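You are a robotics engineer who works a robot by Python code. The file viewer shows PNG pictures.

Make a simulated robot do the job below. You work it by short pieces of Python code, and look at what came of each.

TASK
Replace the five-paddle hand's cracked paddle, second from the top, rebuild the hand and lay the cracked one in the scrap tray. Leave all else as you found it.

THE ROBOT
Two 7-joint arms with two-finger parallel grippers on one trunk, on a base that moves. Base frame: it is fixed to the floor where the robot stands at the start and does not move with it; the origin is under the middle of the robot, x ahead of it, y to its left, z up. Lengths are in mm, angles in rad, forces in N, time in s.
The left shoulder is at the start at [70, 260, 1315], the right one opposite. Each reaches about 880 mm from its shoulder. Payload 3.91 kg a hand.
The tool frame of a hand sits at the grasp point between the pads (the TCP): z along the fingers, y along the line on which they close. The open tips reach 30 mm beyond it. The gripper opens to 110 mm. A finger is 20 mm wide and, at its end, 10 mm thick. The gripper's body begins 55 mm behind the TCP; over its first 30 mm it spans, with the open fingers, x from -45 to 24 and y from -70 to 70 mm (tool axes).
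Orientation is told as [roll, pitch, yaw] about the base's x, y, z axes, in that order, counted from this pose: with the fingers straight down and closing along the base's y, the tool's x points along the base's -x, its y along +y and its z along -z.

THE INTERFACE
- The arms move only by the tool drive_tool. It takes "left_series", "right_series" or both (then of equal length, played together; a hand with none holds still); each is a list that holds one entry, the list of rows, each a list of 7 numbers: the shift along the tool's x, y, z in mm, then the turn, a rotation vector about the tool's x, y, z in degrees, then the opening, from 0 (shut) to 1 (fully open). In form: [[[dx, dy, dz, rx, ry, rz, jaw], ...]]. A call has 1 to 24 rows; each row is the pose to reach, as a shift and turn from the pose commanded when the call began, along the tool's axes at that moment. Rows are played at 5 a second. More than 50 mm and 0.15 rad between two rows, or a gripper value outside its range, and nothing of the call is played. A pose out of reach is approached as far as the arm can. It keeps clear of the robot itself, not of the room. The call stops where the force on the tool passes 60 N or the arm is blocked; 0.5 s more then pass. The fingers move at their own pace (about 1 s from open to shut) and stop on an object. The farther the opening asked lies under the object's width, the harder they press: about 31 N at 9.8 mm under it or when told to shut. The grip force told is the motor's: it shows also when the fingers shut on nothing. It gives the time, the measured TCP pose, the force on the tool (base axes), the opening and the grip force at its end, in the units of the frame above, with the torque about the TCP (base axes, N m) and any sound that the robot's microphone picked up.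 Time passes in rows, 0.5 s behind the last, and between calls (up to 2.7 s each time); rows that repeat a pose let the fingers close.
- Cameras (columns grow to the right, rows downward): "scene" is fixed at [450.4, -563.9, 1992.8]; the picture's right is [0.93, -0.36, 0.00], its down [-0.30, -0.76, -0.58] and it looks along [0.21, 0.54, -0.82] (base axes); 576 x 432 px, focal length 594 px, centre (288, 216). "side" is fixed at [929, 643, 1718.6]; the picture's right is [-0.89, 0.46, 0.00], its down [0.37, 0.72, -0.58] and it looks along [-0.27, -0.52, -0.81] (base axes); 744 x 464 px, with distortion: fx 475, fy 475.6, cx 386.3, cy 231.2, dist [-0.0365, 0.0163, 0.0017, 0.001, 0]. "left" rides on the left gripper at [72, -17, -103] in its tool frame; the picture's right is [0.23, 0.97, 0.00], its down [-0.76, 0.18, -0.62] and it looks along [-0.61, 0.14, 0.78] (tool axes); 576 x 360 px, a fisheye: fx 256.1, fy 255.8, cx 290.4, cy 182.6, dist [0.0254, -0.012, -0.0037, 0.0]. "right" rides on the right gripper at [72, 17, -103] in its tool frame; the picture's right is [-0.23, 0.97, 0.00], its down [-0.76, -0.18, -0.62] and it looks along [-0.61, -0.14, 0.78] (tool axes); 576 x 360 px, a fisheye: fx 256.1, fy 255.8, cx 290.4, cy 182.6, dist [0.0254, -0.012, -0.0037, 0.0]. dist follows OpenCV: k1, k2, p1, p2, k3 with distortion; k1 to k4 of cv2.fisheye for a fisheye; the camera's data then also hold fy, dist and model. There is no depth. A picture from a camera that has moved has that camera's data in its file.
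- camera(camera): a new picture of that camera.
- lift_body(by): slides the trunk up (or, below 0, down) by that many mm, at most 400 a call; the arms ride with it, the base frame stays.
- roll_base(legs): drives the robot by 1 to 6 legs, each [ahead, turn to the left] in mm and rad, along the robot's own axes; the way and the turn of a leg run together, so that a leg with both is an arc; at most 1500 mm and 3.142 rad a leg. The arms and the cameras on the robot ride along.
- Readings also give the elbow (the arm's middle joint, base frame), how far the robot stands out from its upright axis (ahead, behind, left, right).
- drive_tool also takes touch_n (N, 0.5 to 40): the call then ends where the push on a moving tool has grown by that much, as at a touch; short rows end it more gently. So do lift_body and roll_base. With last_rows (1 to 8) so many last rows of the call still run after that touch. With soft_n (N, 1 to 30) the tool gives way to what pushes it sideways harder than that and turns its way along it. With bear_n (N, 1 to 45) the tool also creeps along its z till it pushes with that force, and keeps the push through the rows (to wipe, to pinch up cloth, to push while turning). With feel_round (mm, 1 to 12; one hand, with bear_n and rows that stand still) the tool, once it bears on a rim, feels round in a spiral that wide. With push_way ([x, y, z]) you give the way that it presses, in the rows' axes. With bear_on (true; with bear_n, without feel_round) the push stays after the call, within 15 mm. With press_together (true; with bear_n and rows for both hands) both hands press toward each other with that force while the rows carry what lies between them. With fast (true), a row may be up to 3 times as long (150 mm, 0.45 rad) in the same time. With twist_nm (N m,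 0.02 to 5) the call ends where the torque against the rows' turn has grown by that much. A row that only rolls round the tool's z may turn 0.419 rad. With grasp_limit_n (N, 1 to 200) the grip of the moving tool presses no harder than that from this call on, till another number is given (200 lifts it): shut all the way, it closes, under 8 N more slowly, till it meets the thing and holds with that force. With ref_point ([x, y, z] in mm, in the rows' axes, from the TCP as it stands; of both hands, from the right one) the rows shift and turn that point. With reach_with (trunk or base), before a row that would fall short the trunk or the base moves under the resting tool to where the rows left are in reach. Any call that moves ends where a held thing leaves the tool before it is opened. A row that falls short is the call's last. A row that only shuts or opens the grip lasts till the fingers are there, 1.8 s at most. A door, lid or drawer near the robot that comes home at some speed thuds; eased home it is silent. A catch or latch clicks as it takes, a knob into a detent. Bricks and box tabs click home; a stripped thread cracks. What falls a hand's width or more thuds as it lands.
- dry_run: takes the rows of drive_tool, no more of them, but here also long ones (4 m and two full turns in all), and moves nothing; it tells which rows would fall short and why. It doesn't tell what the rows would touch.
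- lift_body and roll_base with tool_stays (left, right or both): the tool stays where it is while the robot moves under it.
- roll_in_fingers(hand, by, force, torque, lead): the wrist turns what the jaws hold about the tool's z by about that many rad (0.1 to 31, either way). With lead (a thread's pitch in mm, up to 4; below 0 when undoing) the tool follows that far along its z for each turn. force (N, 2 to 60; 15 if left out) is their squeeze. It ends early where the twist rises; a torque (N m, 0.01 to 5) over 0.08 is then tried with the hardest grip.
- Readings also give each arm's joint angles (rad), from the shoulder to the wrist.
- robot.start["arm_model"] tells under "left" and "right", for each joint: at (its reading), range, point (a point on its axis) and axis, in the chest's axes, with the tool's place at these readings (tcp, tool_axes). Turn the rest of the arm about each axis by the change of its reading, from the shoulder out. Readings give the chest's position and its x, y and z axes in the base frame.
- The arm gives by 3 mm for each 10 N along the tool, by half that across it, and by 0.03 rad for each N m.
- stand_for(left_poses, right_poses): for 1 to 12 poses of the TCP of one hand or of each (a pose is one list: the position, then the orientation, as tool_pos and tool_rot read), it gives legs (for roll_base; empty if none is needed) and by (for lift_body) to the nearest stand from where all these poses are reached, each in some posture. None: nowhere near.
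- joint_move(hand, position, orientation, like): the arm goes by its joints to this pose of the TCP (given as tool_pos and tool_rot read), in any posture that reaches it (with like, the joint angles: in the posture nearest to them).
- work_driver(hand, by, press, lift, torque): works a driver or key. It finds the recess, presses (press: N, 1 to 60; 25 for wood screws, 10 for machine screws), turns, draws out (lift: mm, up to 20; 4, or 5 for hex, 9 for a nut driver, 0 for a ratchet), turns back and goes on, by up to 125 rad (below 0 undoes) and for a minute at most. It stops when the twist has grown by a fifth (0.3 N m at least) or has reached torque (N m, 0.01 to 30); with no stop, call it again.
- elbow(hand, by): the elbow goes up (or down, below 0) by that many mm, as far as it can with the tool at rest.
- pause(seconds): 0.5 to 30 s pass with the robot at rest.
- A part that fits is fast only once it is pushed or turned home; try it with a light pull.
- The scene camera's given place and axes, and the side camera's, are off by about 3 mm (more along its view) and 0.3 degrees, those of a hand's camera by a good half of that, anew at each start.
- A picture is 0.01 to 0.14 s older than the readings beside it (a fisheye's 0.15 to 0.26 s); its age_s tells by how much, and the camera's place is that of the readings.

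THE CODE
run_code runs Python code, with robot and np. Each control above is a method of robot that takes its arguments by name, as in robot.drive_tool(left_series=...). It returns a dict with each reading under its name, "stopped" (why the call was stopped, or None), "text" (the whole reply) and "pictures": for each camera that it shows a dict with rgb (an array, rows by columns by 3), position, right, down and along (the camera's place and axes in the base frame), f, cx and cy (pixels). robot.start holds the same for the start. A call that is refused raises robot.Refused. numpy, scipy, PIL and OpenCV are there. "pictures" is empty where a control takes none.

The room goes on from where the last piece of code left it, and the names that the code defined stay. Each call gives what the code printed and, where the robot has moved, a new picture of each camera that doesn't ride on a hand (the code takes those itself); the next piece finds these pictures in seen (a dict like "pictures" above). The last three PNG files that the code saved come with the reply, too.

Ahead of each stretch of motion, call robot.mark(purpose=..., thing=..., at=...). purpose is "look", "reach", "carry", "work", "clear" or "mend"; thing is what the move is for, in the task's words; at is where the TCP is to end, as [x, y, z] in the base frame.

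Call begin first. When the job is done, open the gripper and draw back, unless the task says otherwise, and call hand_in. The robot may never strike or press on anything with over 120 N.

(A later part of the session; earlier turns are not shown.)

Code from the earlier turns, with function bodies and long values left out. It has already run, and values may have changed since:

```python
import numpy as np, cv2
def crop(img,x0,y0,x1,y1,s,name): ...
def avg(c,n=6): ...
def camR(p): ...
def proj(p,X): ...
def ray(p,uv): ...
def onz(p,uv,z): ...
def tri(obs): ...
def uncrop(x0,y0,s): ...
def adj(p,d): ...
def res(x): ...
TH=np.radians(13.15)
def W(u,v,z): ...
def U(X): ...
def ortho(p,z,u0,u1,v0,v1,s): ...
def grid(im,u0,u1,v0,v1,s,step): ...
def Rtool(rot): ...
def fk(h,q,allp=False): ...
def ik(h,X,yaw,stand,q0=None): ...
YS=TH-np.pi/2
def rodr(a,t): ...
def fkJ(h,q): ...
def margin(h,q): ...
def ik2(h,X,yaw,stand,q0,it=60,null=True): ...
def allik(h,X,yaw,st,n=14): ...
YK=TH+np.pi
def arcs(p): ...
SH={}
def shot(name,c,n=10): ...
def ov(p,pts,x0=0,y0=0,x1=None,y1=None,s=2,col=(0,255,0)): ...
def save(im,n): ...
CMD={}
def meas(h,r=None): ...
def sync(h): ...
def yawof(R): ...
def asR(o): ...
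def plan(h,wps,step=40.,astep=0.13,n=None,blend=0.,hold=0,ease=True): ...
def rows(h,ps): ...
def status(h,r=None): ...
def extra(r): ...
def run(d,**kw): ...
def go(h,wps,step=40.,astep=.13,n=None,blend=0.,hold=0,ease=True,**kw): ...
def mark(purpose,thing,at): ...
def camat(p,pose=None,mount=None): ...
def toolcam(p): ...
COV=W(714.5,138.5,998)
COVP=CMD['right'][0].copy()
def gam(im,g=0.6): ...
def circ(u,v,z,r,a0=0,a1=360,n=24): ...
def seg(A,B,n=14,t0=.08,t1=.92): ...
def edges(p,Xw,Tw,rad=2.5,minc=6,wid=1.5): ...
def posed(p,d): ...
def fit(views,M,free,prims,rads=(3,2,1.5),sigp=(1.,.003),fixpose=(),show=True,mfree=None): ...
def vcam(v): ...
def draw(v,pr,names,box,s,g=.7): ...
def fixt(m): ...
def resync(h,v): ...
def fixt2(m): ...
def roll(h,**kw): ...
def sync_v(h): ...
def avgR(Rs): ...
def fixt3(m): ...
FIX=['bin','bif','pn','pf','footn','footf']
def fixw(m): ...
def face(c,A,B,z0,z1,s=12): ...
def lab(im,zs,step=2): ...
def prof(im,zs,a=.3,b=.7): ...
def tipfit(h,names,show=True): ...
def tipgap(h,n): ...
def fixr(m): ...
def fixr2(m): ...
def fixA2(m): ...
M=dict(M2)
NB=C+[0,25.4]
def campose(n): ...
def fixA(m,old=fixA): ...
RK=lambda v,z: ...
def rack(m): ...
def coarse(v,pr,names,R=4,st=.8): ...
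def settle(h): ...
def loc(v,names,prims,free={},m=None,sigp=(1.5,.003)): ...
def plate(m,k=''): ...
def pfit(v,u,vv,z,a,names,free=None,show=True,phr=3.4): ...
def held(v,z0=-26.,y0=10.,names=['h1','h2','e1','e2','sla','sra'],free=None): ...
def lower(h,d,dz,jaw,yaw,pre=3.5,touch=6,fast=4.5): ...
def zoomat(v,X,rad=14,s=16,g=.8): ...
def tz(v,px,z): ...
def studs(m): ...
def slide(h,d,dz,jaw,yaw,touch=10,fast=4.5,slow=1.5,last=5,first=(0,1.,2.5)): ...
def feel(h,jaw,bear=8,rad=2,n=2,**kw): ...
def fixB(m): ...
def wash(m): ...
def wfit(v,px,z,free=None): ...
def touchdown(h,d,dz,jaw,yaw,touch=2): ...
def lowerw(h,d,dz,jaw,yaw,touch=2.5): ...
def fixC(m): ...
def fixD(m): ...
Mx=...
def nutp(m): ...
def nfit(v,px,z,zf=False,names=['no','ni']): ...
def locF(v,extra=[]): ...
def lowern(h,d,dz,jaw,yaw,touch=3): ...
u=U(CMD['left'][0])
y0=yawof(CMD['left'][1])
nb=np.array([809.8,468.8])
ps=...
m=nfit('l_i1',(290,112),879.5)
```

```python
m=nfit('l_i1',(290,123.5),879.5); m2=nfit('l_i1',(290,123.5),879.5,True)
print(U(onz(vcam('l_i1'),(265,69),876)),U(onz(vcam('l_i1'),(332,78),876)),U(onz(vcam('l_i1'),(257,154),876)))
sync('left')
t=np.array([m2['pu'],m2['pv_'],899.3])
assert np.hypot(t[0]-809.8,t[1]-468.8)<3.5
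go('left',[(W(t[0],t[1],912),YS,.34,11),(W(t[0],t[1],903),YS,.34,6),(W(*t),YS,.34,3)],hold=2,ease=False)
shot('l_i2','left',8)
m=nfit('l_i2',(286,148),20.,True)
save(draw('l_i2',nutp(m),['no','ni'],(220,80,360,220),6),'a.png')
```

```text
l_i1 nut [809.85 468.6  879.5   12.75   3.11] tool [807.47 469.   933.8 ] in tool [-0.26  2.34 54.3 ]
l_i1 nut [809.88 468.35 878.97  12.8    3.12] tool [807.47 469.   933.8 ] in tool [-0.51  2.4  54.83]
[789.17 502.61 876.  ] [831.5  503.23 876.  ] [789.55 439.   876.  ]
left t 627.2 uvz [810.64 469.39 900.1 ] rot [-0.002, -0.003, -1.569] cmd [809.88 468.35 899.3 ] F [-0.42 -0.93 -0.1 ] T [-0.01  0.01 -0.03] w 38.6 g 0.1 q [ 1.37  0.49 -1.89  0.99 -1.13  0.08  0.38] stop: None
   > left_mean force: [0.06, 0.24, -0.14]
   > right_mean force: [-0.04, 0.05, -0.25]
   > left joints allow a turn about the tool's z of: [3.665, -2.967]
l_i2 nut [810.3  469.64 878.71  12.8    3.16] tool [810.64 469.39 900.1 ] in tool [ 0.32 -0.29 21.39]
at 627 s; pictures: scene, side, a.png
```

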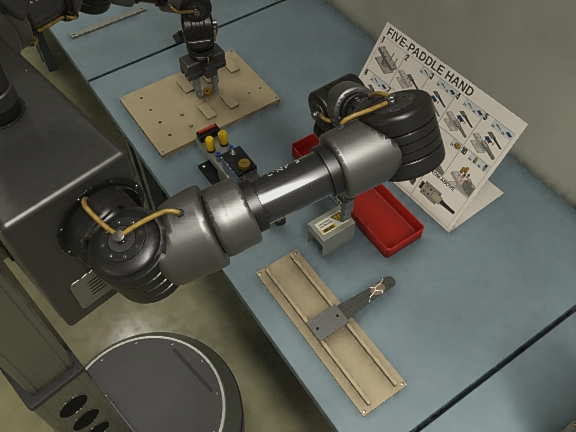

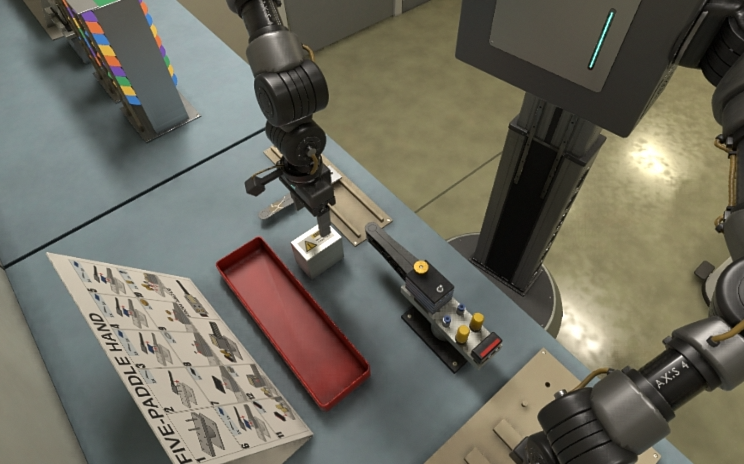

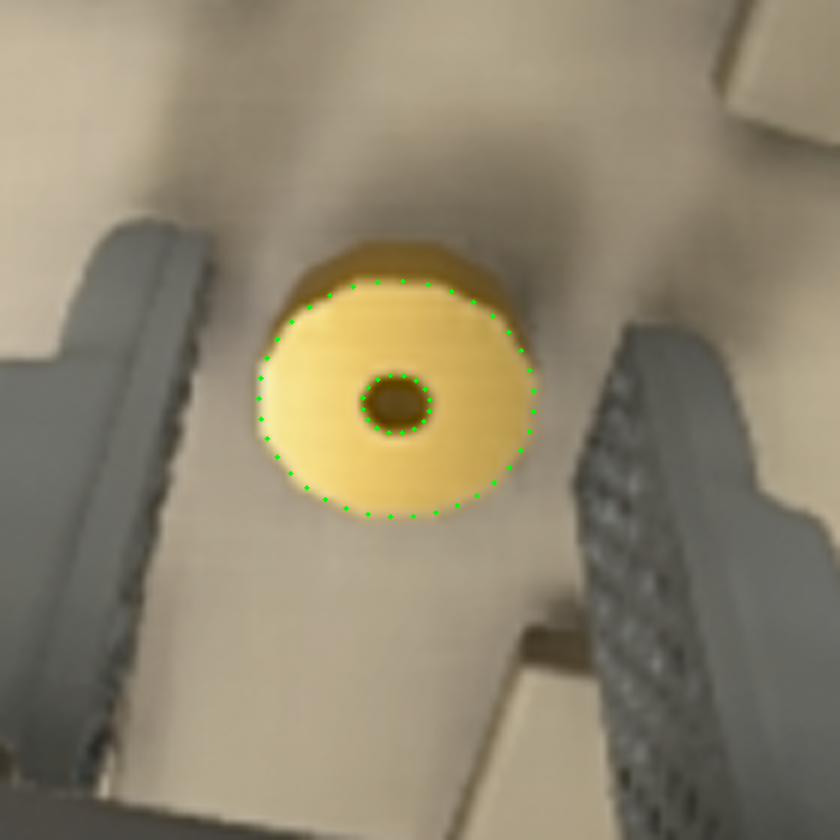

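```python
u=U(CMD['left'][0]); p=W(u[0]-.2,u[1]+.2,u[2]-.6)
run({'left':[(p,asR(YS),.34),(p,asR(YS),.185),(p,asR(YS),.185)]})
shot('l_i3','left',6); m=nfit('l_i3',(286,148),20.5,True)
T,R=SH['l_i3']['pose']; e=R.T@(W(m['pu'],m['pv_'],m['pz_'])-T)
tu,tv=NB[0]+.6,NB[1]-e[0]
mark('carry','rear thumb nut',W(tu,tv,1009.5))
go('left',[(W(u[0],u[1],918),YS,.185,9),(W(u[0]-6,u[1]-15,985),YS,.185,30),(W(760,330,1040),YS,.185,40),(W(tu+2,tv+18,1040),YS,.185,34),(W(tu,tv,1029),YS,.185,10),(W(tu,tv,1022.5),YS,.185,3.5)],blend=.8,hold=2)
shot('l_i4','left',8)
loc('l_i4',FIX,fixA); m=nfit('l_i4',(286,148),20.5,True)
pr=fixD(Mx); pr.update(nutp(m))
save(draw('l_i4',pr,FIX+['no','ni','nutF'],(200,20,380,220),5),'b.png')
```

```text
left t 628.3 uvz [810.91 469.63 899.7 ] rot [-0.004, -0.003, -1.569] cmd [809.68 468.55 898.7 ] F [ 0.07 -0.12 -0.2 ] T [ 0.05 -0.02  0.02] w 25.3 g 14.4 q [ 1.37  0.49 -1.9   0.98 -1.13  0.08  0.38] stop: None
   > left_mean force: [-0.07, 0.12, 0.12]
   > right_mean force: [-0.02, 0.0, -0.24]
   > left joints allow a turn about the tool's z of: [3.665, -2.967]
l_i3 nut [810.87 469.87 879.16  12.8    3.14] tool [810.91 469.63 899.7 ] in tool [ 0.3   0.05 20.54]
left t 632.4 uvz [ 717.32  165.76 1024.  ] rot [-0.004, -0.003, -1.569] cmd [ 715.27  164.7  1022.5 ] F [-0.46 -0.2  -0.1 ] T [-0.01 -0.02  0.  ] w 25.3 g 14.7 q [ 1.51  0.15 -1.68  1.74 -1.47 -0.07  1.42] stop: None
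   > left_mean force: [0.4, 0.27, -0.69]
   > right_mean force: [0.05, 0.03, -0.06]
   > left joints allow a turn about the tool's z of: [4.712, -1.571]
l_i4 tool [ 715.71  164.87 1023.78] rot [-0.0004, -0.0028, -1.5665] d [-1.61 -0.89 -0.22] bin:20/0.09 bif:20/0.05 pn:14/0.12 pf:14/0.07 footn:18/0.14 footf:20/0.19
l_i4 nut [ 715.67  165.35 1003.79   12.8     3.07] tool [ 715.71  164.87 1023.78] in tool [ 0.54 -0.03 19.99]
at 632 s; pictures: scene, side, b.png
```

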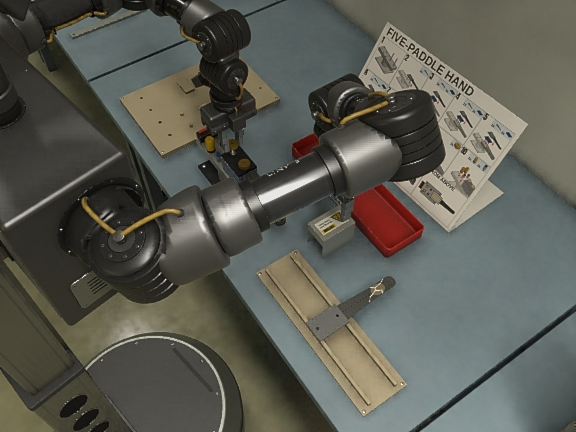

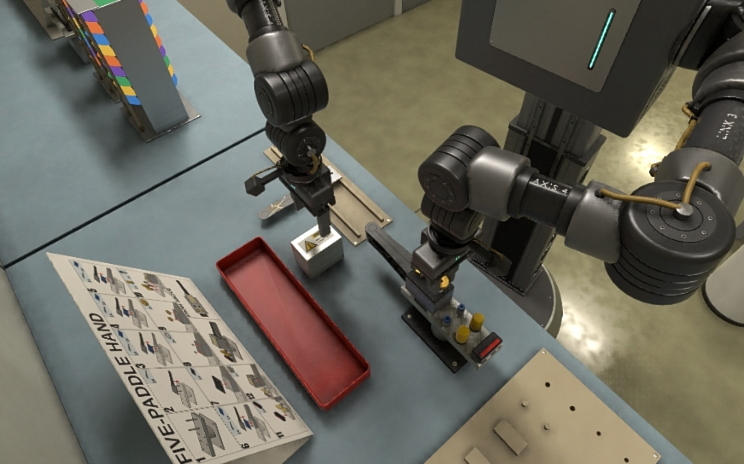

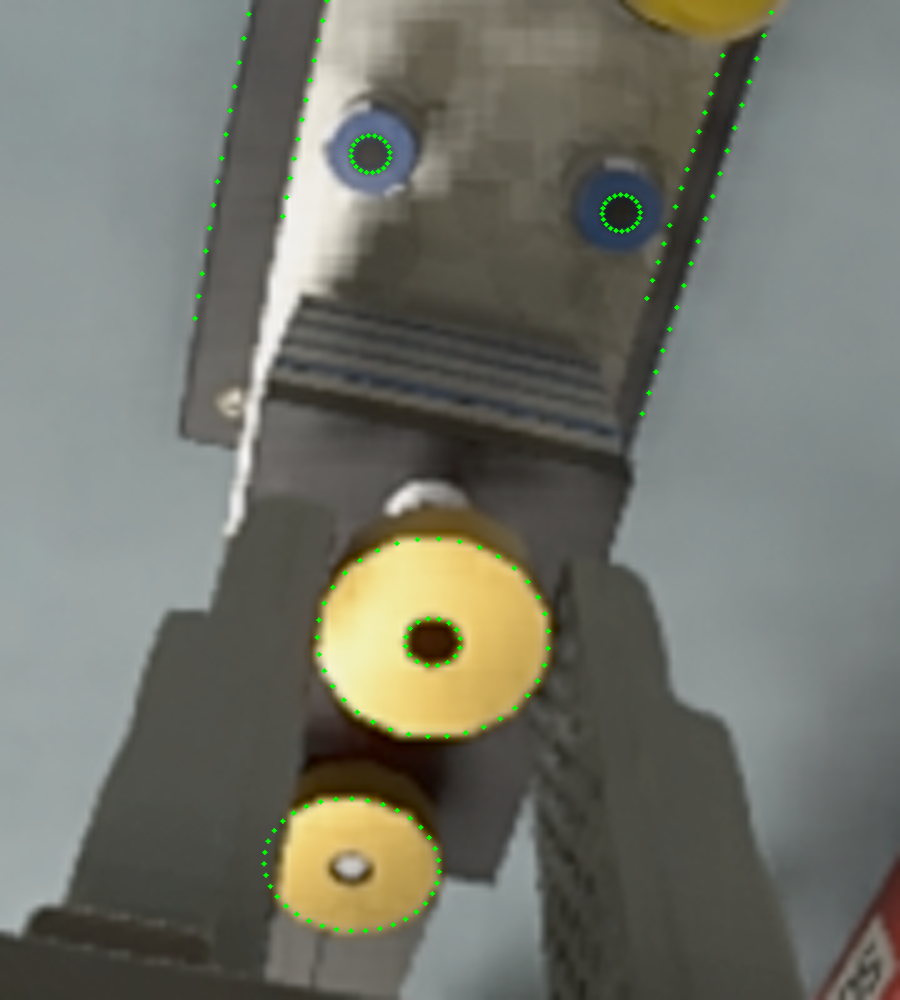

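```python
def lowern(h,d,dz,jaw,yaw,touch=3,zs=[.5,2.,3.5,5.]):
    u=U(CMD[h][0]); x,y=u[0]+d[0],u[1]+d[1]; z0=U(meas(h)[0])[2]; zs=list(zs)
    while zs[-1]<dz+2: zs.append(zs[-1]+1.4)
    r=run({h:[(W(x,y,u[2]-z),asR(yaw),jaw) for z in zs]},touch_n=touch)
    if r['stopped']:
        dzm=U(meas(h)[0])[2]-z0; CMD[h]=(W(x,y,u[2]+dzm),CMD[h][1])
    return r
r=lowern('left',(-1.,-.4),15.3,.185,YS)
shot('l_i5','left',8)
loc('l_i5',FIX,fixA); m=nfit('l_i5',(286,148),20.5,True)
pr=fixD(Mx); pr.update(nutp(m))
save(draw('l_i5',pr,['no'],(200,20,380,220),5),'b.png')
```

```text
left t 635.5 uvz [ 717.34  165.85 1009.6 ] rot [-0.002, -0.005, -1.569] cmd [ 714.27  164.3  1004.9 ] F [ 1.76 -2.16  0.2 ] T [-0.01 -0.03  0.01] w 25.2 g 14.7 q [ 1.49  0.15 -1.69  1.73 -1.45 -0.1   1.41] stop: stopped in row 13 (left hand): the force on the tool changed by as much as was asked; the commanded pose now lies on the row's line, as far along as the tool got
   > left joints allow a turn about the tool's z of: [4.538, -1.571]
   > stopped in row 13 (left hand): the force on the tool changed by as much as was asked; the commanded pose now lies on the row's line, as far along as the tool got
l_i5 tool [ 714.69  164.59 1009.32] rot [0.0003, -0.0047, -1.5666] d [-2.65 -1.26 -0.28] bin:20/0.09 bif:20/0.08 pn:14/0.14 pf:14/0.14 footn:18/0.15 footf:18/0.11
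l_i5 nut [714.69 165.21 989.19  12.8    3.13] tool [ 714.69  164.59 1009.32] in tool [ 0.71 -0.01 20.12]
at 635 s; pictures: scene, side, b.png
```

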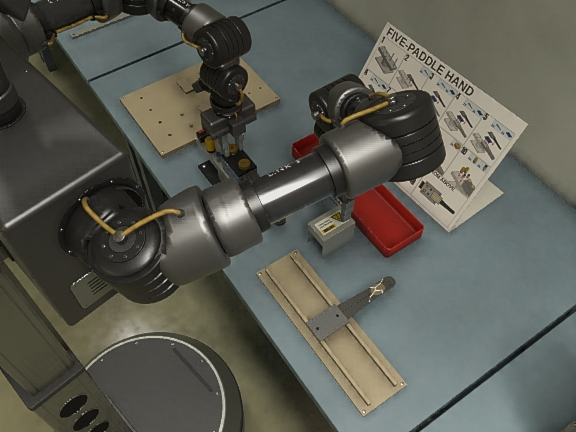

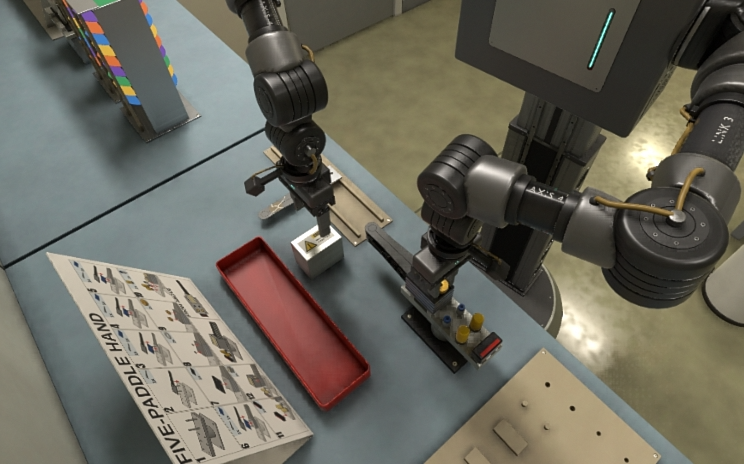

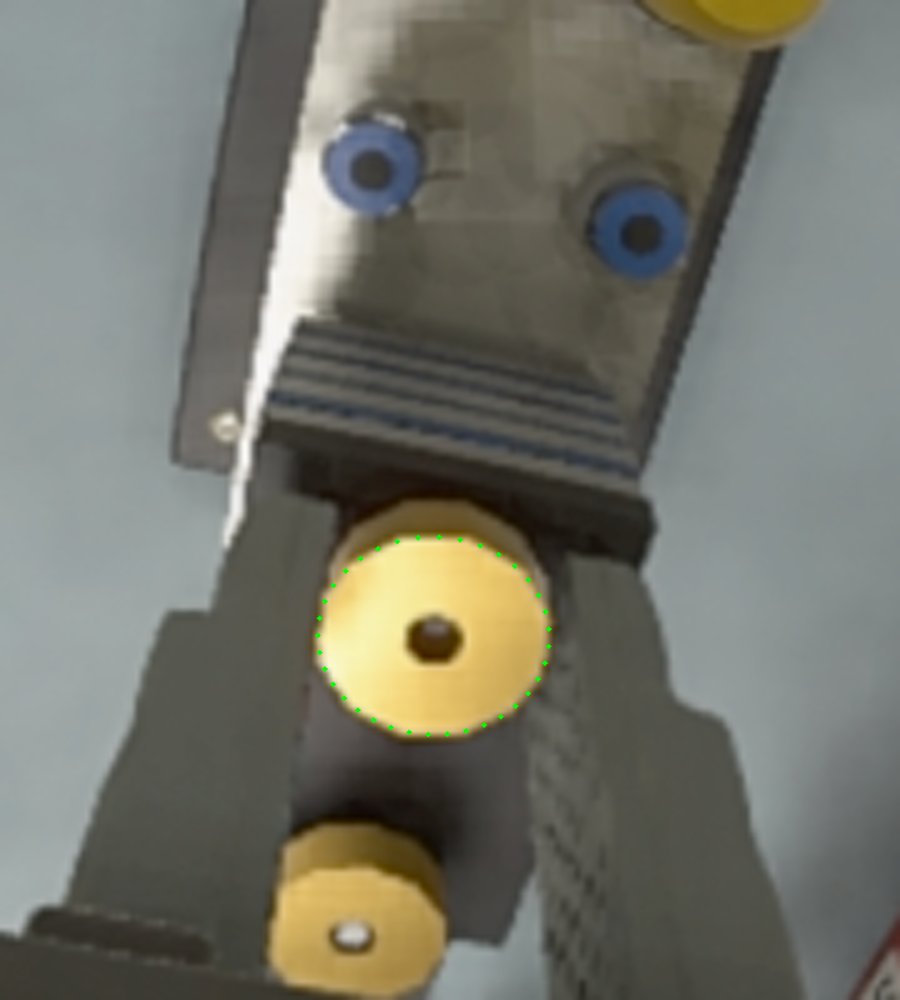

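```python
mark('work','rear thumb nut',W(714.7,165,1005))
r=roll('left',by=31,lead=1.0,force=15)
shot('l_i6','left',8); shot('r_i6','right',6)
sync('left')
crop(gam(SH['l_i6']['rgb'],.7),180,20,400,220,5,'b.png')
```

```text
left t 703.2 uvz [ 716.61  164.48 1005.  ] rot [0.014, 0.005, 0.515] cmd [ 714.27  164.3  1008.1 ] F [ 0.22 -0.36  0.5 ] T [ 0.03 -0.01  0.01] w 39.9 g 0.1 q [ 1.63  0.12 -1.9   1.75 -1.26  0.01 -2.74] stop: None
   > left_mean force: [0.05, 0.27, 0.34]
   > right_mean force: [-0.19, 0.07, 0.12]
   > fingers rolled: 23.038
   > strokes: 8
at 703 s; pictures: scene, side, b.png
```

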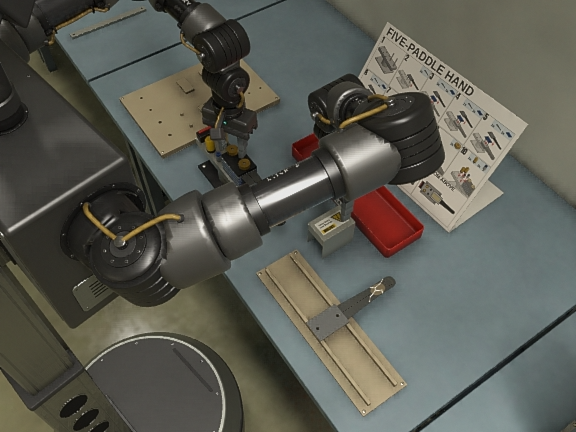

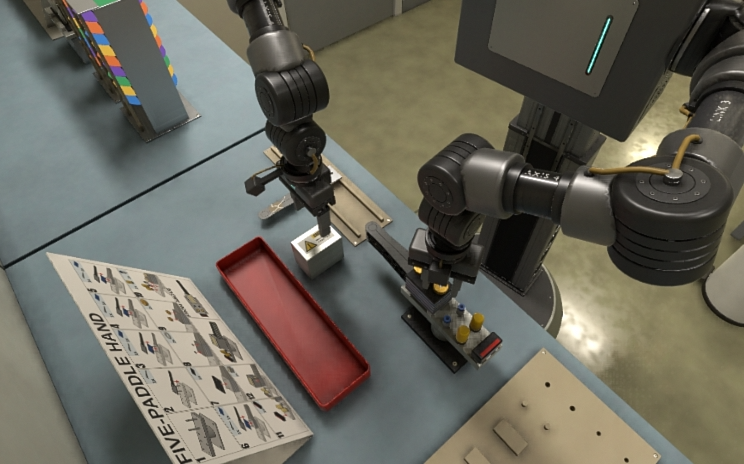

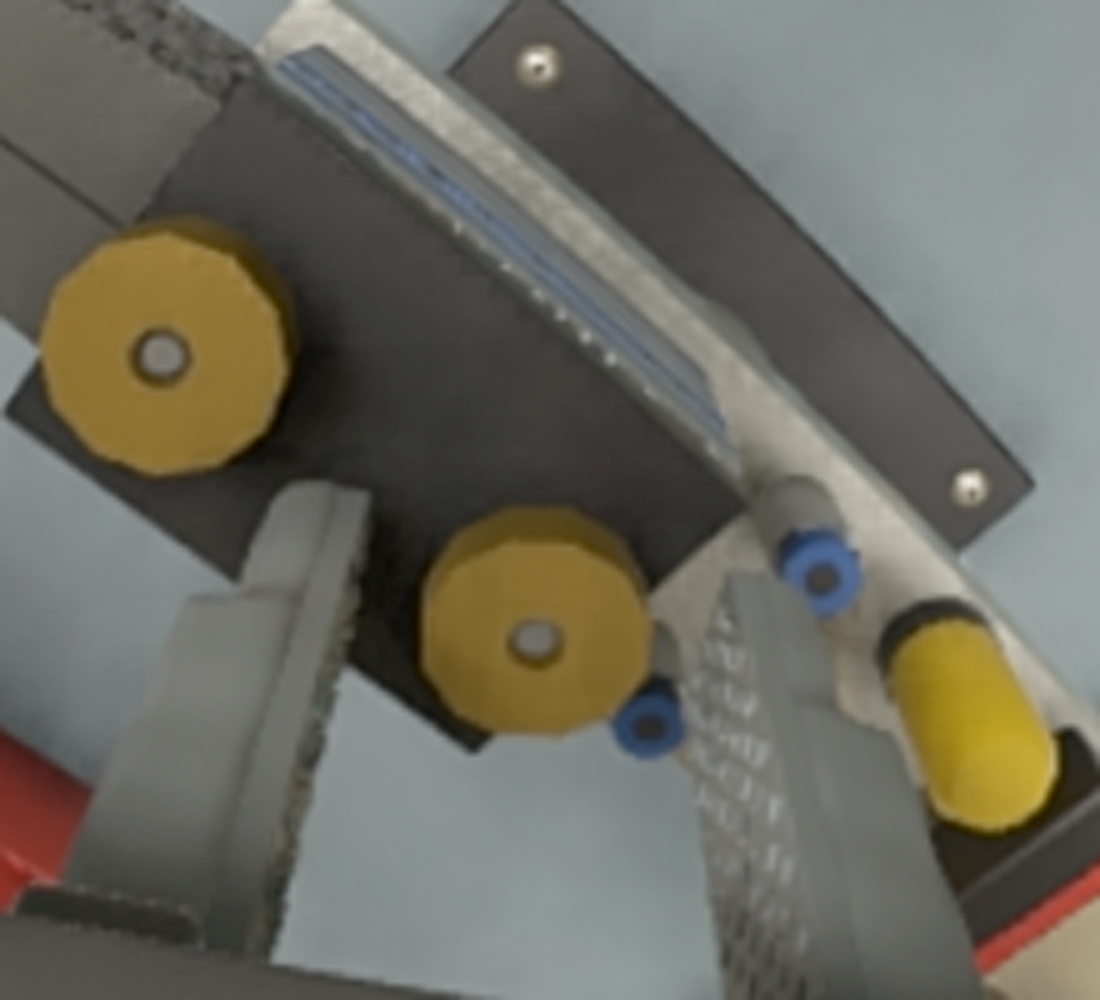

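```python
r=roll('left',by=14,lead=1.0,force=15,torque=.3)
shot('l_i7','left',10); shot('r_i7','right',8)
sync('left')
crop(gam(SH['l_i7']['rgb'],.7),180,20,400,220,5,'b.png')
crop(gam(SH['r_i7']['rgb'],.7),40,160,280,300,5,'a.png')
```

```text
left t 749.3 uvz [ 716.83  164.54 1002.7 ] rot [-0.005, -0.004, 2.786] cmd [ 716.61  164.48 1005.  ] F [-0.26 -0.25 -0.5 ] T [-0.    0.03  0.01] w 39.4 g 0.0 q [ 1.51  0.14 -1.72  1.73 -1.43 -0.08 -0.51] stop: the twist at the wrist rose to the torque asked for
   > left_mean force: [0.05, 0.05, 0.42]
   > right_mean force: [-0.09, -0.01, 0.15]
   > fingers rolled: 7.138
   > strokes: 5
   > stopped: the twist at the wrist rose to the torque asked for
at 749 s; pictures: scene, side, b.png, a.png
```

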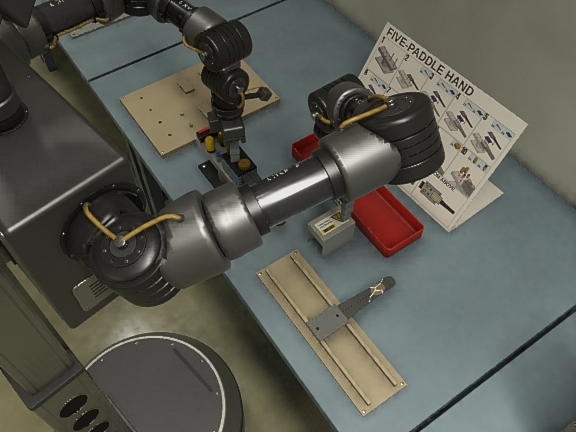

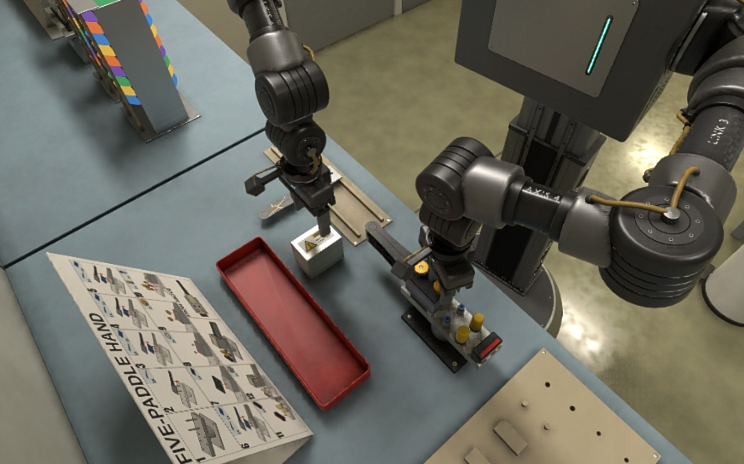

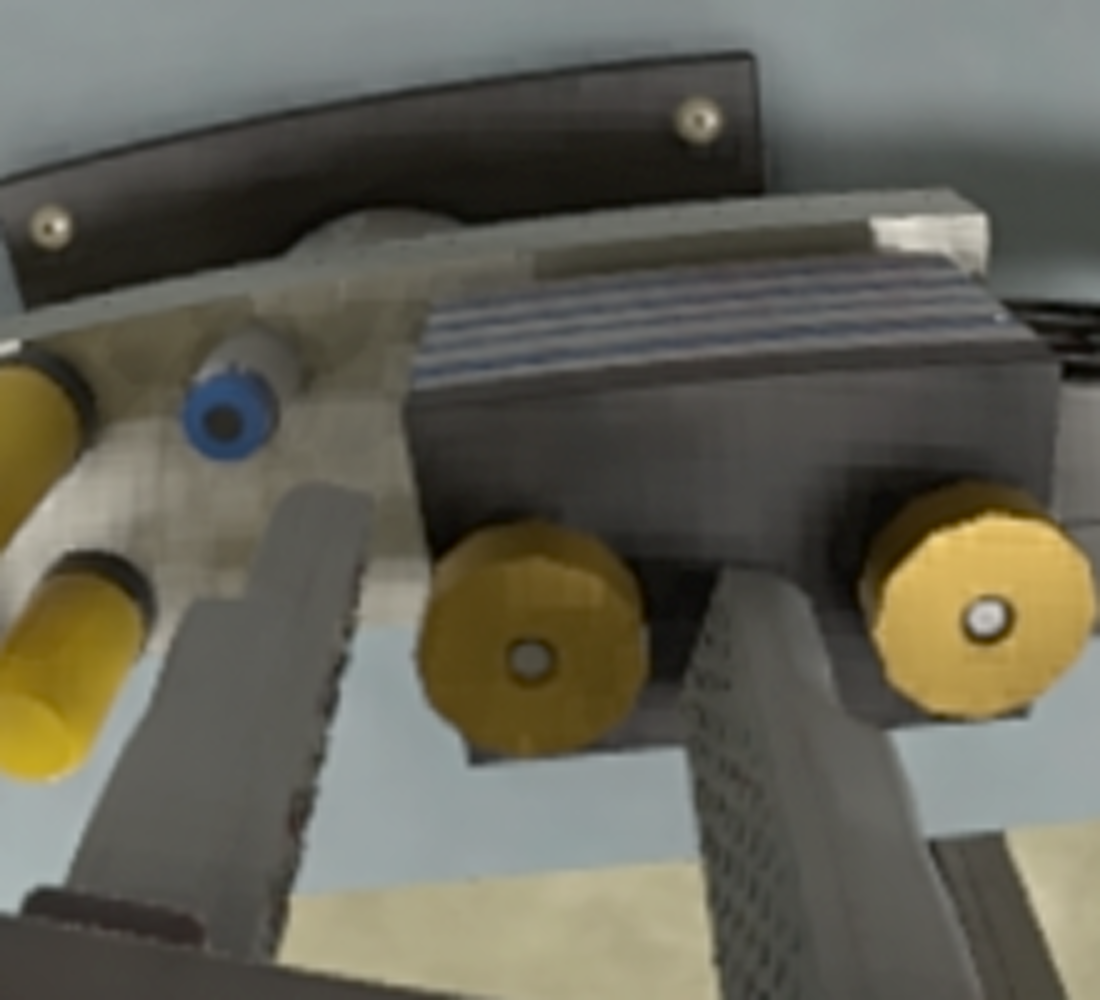

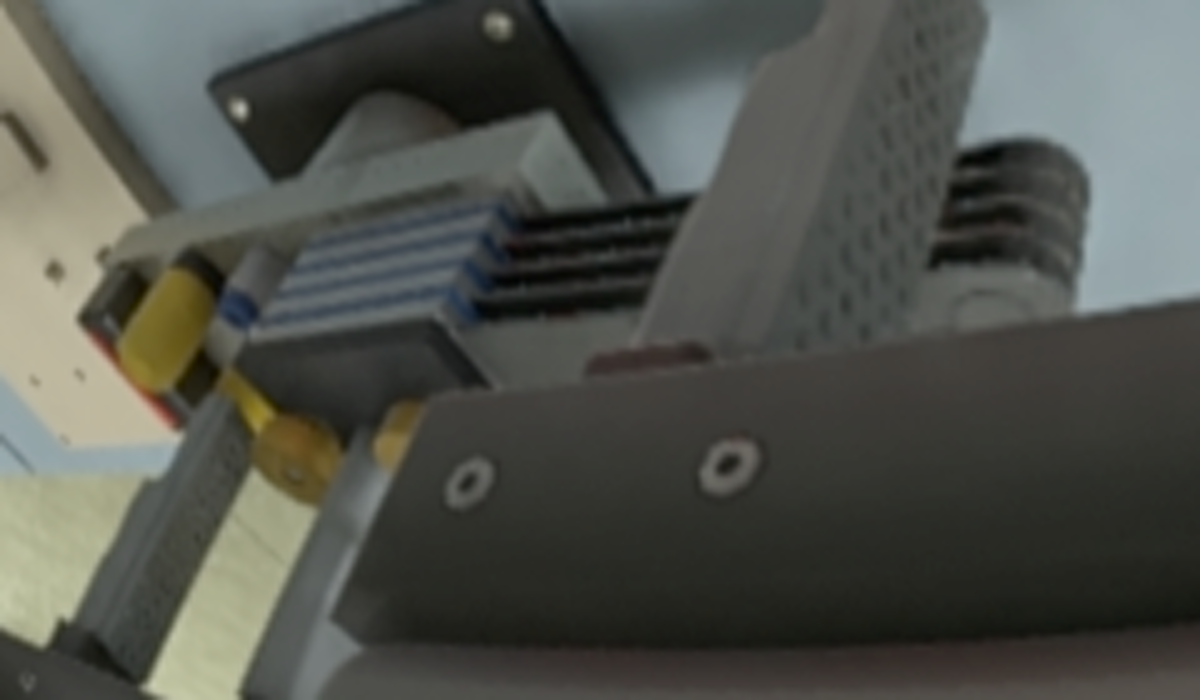

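```python
def nuts(m):
    o=fixA(m)
    for k,s in (('B',1),('F',-1)):
        u,v=m['u0'],m['v0']+s*25.4
        o['N'+k]=circ(u,v,m['z'+k],m['nr'],0,360,36); o['H'+k]=circ(u,v,m['z'+k],m['hr2'],0,360,20); o['S'+k]=circ(u,v,m['sz'],m['sr'],0,360,16)
    return o
ims=[]
for v,nn in [('l_n2',['NB','SB','NF','SF','bin','bif','pn','footn']),('l_f2',['NF','SF','footn2','footf2','pf2']),('l_i7',['NB','SB','NF','SF','bif','footf']),('l_i6',['NB','SB','NF','SF','bin','footn','sc1','sc2']),('l_h7',['NF','SF','footf'])]:
    m0={**M,'zB':984.9,'zF':984.9,'hr2':3.15}
    if 'd' not in SH[v]: coarse(v,nuts(m0),nn); SH[v]['d']=np.round(SH[v]['d'],3)+0.
    mm=fit({v:nn},m0,dict(zB=1.5,zF=1.5),nuts,rads=(2,1.5,1.2),sigp=(1.5,.004))
    ims.append(draw(v,nuts(mm),nn,(190,50,410,230),3))
ims.append(ims[0]*0)
save(np.vstack([np.hstack(ims[:3]),np.hstack(ims[3:])]),'a.png')
```

```text
l_n2 tool [ 715.23  165.63 1005.84] rot [-0.0023, 0.0009, -1.5674] d [ 0.15 -0.65 -1.36] NB:36/0.21 SB:16/0.14 NF:25/0.32 SF:16/0.41 bin:20/0.06 bif:20/0.16 pn:14/0.17 footn:18/0.13
{'zB': 984.624, 'zF': 984.86}
l_f2 tool [ 714.32  114.16 1005.01] rot [0.0005, -0.0038, -1.5689] d [ 0.05  0.99 -0.09] NF:36/0.20 SF:16/0.18 footn2:13/0.10 footf2:9/0.04 pf2:8/0.08
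{'zB': 984.9, 'zF': 984.666}
l_i7 tool [ 715.51  164.78 1002.29] rot [-0.0031, -0.01, 2.7887] d [-1.32  0.24 -0.41] NB:29/0.37 SB:16/0.29 NF:36/0.28 SF:16/0.17 bif:20/0.06 footf:20/0.07
{'zB': 984.547, 'zF': 984.563}
l_i6 tool [ 715.31  164.76 1005.38] rot [0.0109, 0.0042, 0.515] d [-1.31  0.28  0.38] NB:33/0.33 SB:15/0.35 NF:36/0.23 SF:16/0.19 bin:20/0.14 footn:20/0.08 sc1:16/0.49 sc2:13/0.33
{'zB': 985.326, 'zF': 984.738}
l_h7 tool [ 715.15  113.85 1004.39] rot [0.0045, 0.0136, 1.9519] d [-1.19  0.65 -0.71] NF:35/0.24 SF:16/0.13 footf:20/0.10
{'zB': 984.9, 'zF': 984.704}
at 749 s; pictures: a.png
```

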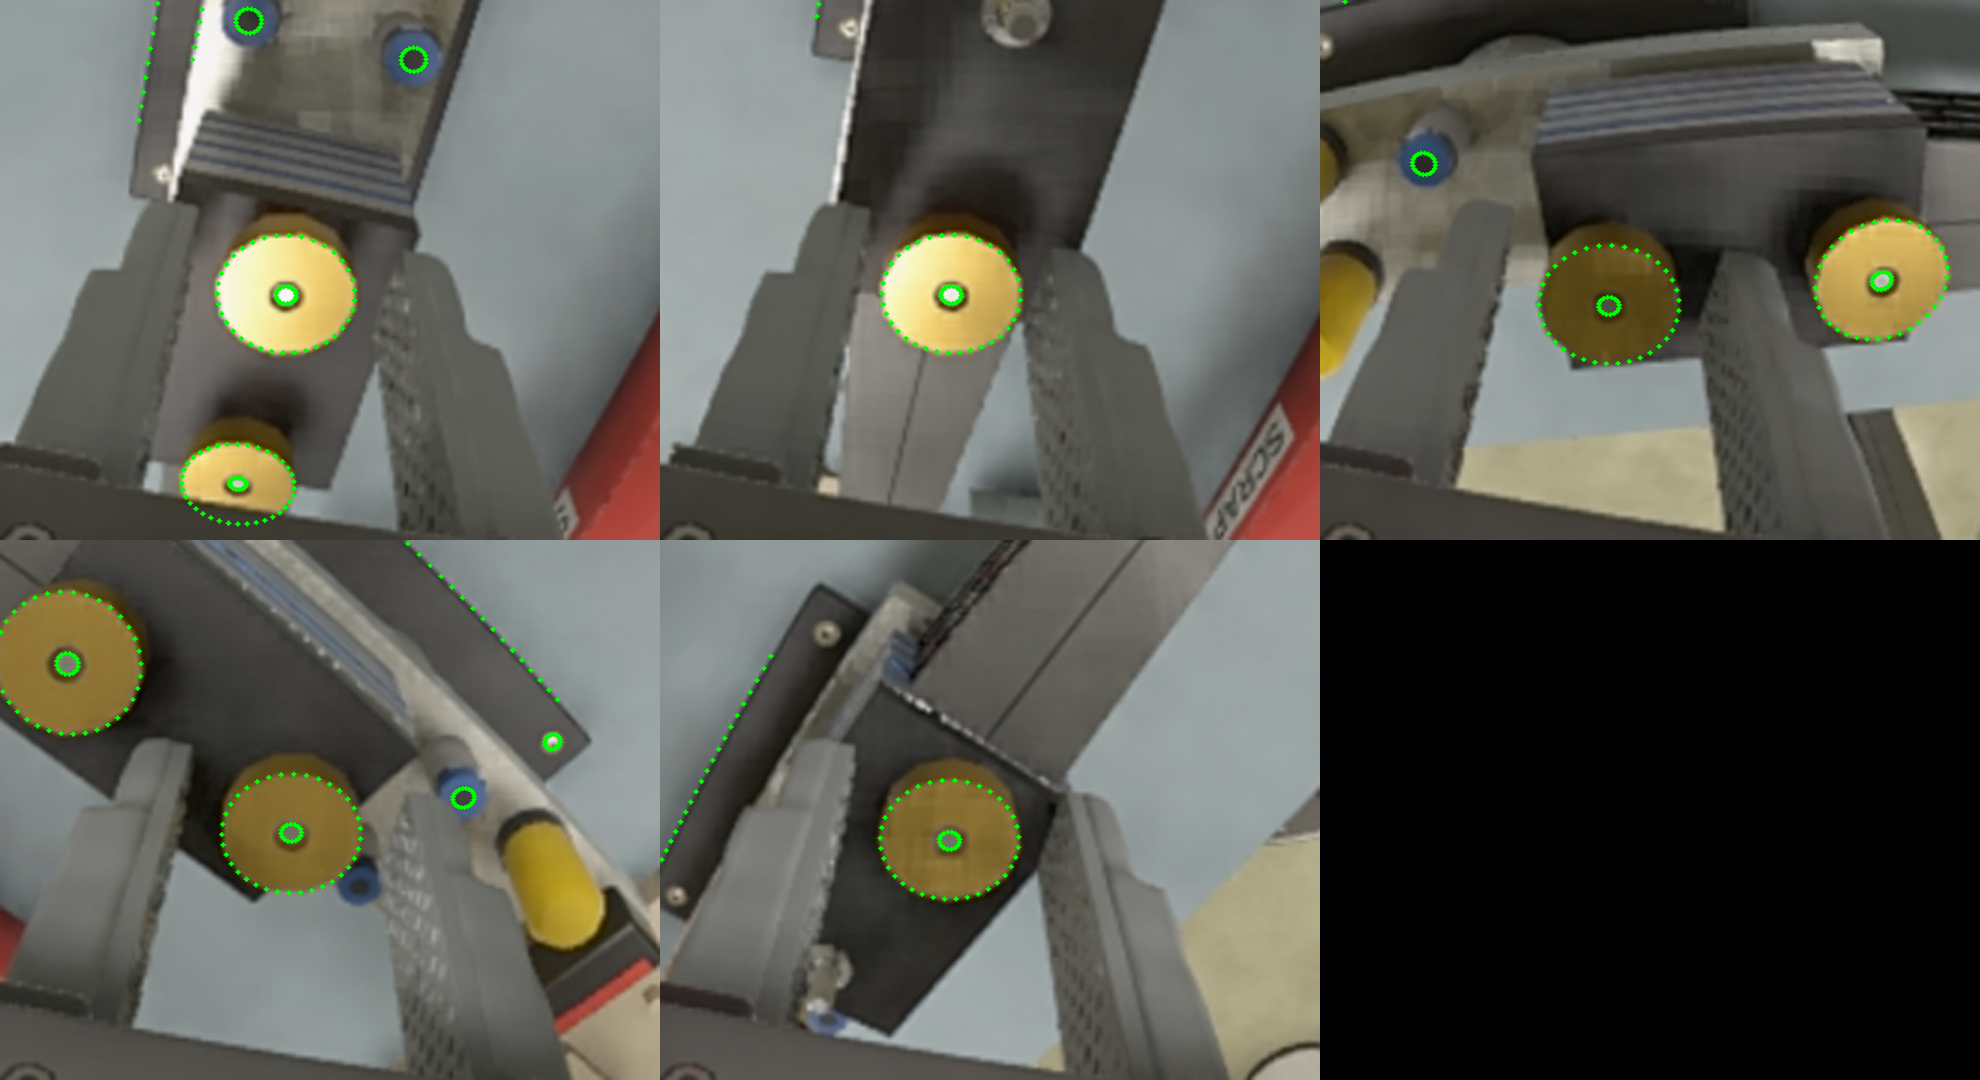

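```python
vs=['r_cov1','r_cov2','r_cov3','r_cov4','r_cov5','r_cov6','r_w3','r_d1','r_i7']
ims=[]
for v in vs:
    im=gam(SH[v]['rgb'],.8).copy(); rd=SH[v]['read']; cv2.putText(im,v+' t=%.0f'%rd['t'],(10,340),0,.8,(255,255,0),2); ims.append(im)
    print(v,U(meas('right',rd)[0]),np.round(np.array(rd['right_tool_rot'])-[0,0,TH],3),rd['right_grip_width'],rd['right_grasp_force'],U(SH[v]['pose'][0]) if 'pose' in SH[v] else None,rd['stopped'])
save(np.vstack([np.hstack(ims[i:i+3]) for i in (0,3,6)]),'a.png')
print(U(COV),U(COVP),U(CMD['right'][0]))
```

```text
r_cov1 [ 714.57  137.75 1059.9 ] [-0.    0.   -1.57] 83.3 0.0 [ 714.7   138.28 1058.65] None
r_cov2 [715.43 139.19 996.5 ] [-0.   -0.   -1.57] 57.8 31.1 [714.61 138.49 996.86] None
r_cov3 [ 715.38  138.99 1090.3 ] [-0.   -0.   -1.57] 57.8 31.8 [ 713.77  138.86 1088.65] None
r_cov4 [806.05 -94.87 948.8 ] [-0.   -0.   -3.14] 57.8 30.8 None None
r_cov5 [806.25 -94.91 927.  ] [-0.   -0.01 -3.14] 57.8 30.8 None stopped in row 8 (right hand): the force on the tool changed by as much as was asked; the commanded pose now lies on the row's line, as far along as the tool got
r_cov6 [ 806.78  -96.16 1020.  ] [-0.   -0.   -3.14] 72.4 0.1 None None
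r_w3 [ 807.    -96.52 1019.8 ] [-0.   -0.   -3.14] 72.4 0.0 None stopped in row 6 (left hand): the force on the tool changed by as much as was asked; the commanded pose now lies on the row's line, as far along as the tool got
r_d1 [ 805.45  -93.49 1019.2 ] [ 0.01  0.01 -3.14] 72.7 0.0 None None
r_i7 [ 805.45  -93.49 1019.2 ] [ 0.01  0.01 -3.14] 72.7 0.2 None the twist at the wrist rose to the torque asked for
[714.5 138.5 998. ] [805.  -95.  927.5] [ 805.  -95. 1020.]
at 749 s; pictures: a.png
```

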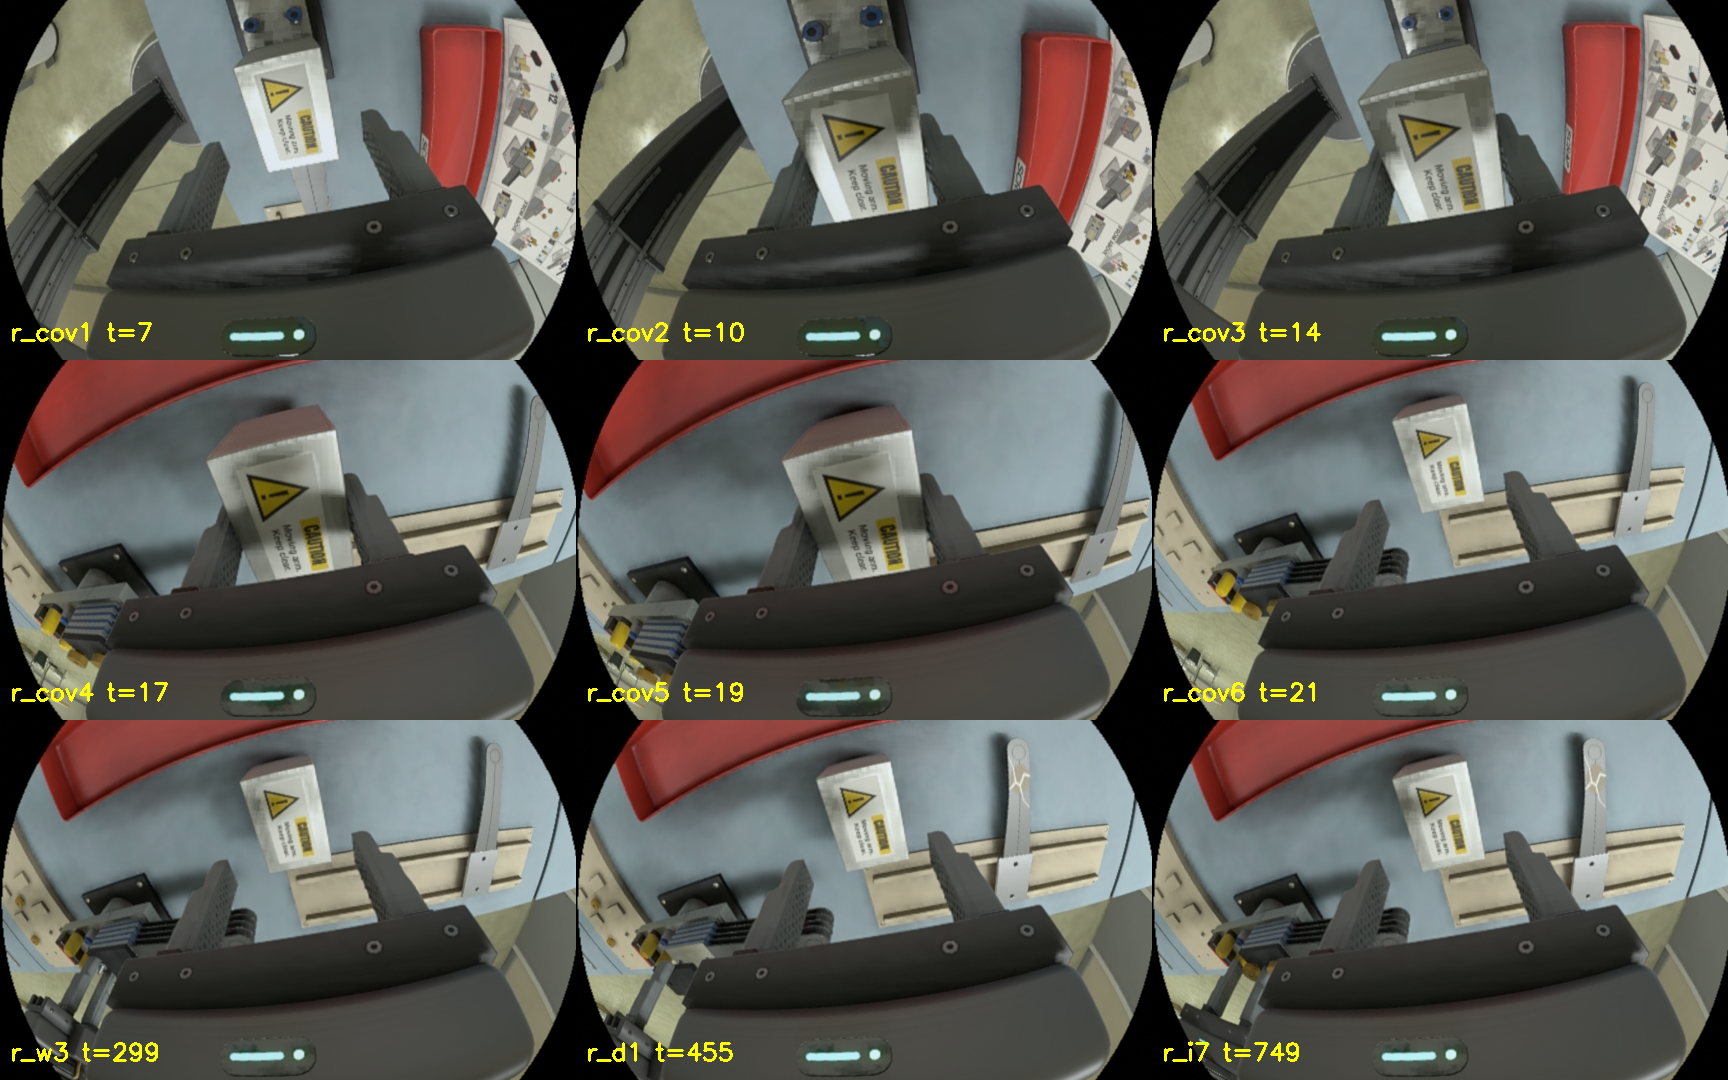

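```python
sync('left'); sync('right')
u=U(CMD['left'][0]); yl=yawof(CMD['left'][1])
pL=plan('left',[(W(u[0],u[1],1030),yl,.36,10),(W(705,230,1065),yl,.5,30),(W(660,470,1085),yl,.8,38)],blend=.8)
pR=plan('right',[(W(806,-95,945),YK,.66,14),(W(806,-95,932),YK,.66,7),(W(806,-95,927.3),YK,.66,3)],blend=.6,hold=2)
print(len(pL),len(pR))
mark('reach','cover',W(806,-95,927.3))
run({'left':pL,'right':pR})
shot('r_v1','right',8); shot('sd_v1','side',6); shot('sc_v1','scene',6)
def covp(m):
    u,v,z,a=m['pu'],m['pv_'],m['pz_'],m['pa']; c,s=np.cos(a),np.sin(a); f=lambda x,y:(u+c*x-s*y,v+s*x+c*y,z)
    return {}
save(np.hstack([cv2.resize(gam(SH[v]['rgb'],.7)[30:230,190:380],None,fx=4,fy=4,interpolation=cv2.INTER_CUBIC) for v in ['r_cov5','r_v1']]),'a.png')
crop(gam(SH['sd_v1']['rgb'],.7),350,200,520,380,6,'b.png')
```

```text
13 12
left t 752.4 uvz [ 656.96  471.81 1085.4 ] rot [-0.001, 0.002, 2.787] cmd [ 660.  470. 1085.] F [-1.23  0.9  -0.5 ] T [-0.02  0.04 -0.01] w 88.3 g 0.1 q [ 1.98  0.9  -2.13  2.02 -1.25  0.12 -1.02] stop: None
right t 752.4 uvz [806.65 -97.57 926.9 ] rot [0.0, -0.003, -3.144] cmd [806.  -95.  927.3] F [-0.31  1.31 -0.1 ] T [0.01 0.03 0.02] w 72.7 g 0.1 q [ 1.6   0.41 -2.19  1.67 -0.96 -0.03 -0.16] stop: None
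   > left joints allow a turn about the tool's z of: [1.92, -4.014]
   > right joints allow a turn about the tool's z of: [3.316, -2.967]
at 752 s; pictures: scene, side, a.png, b.png
```

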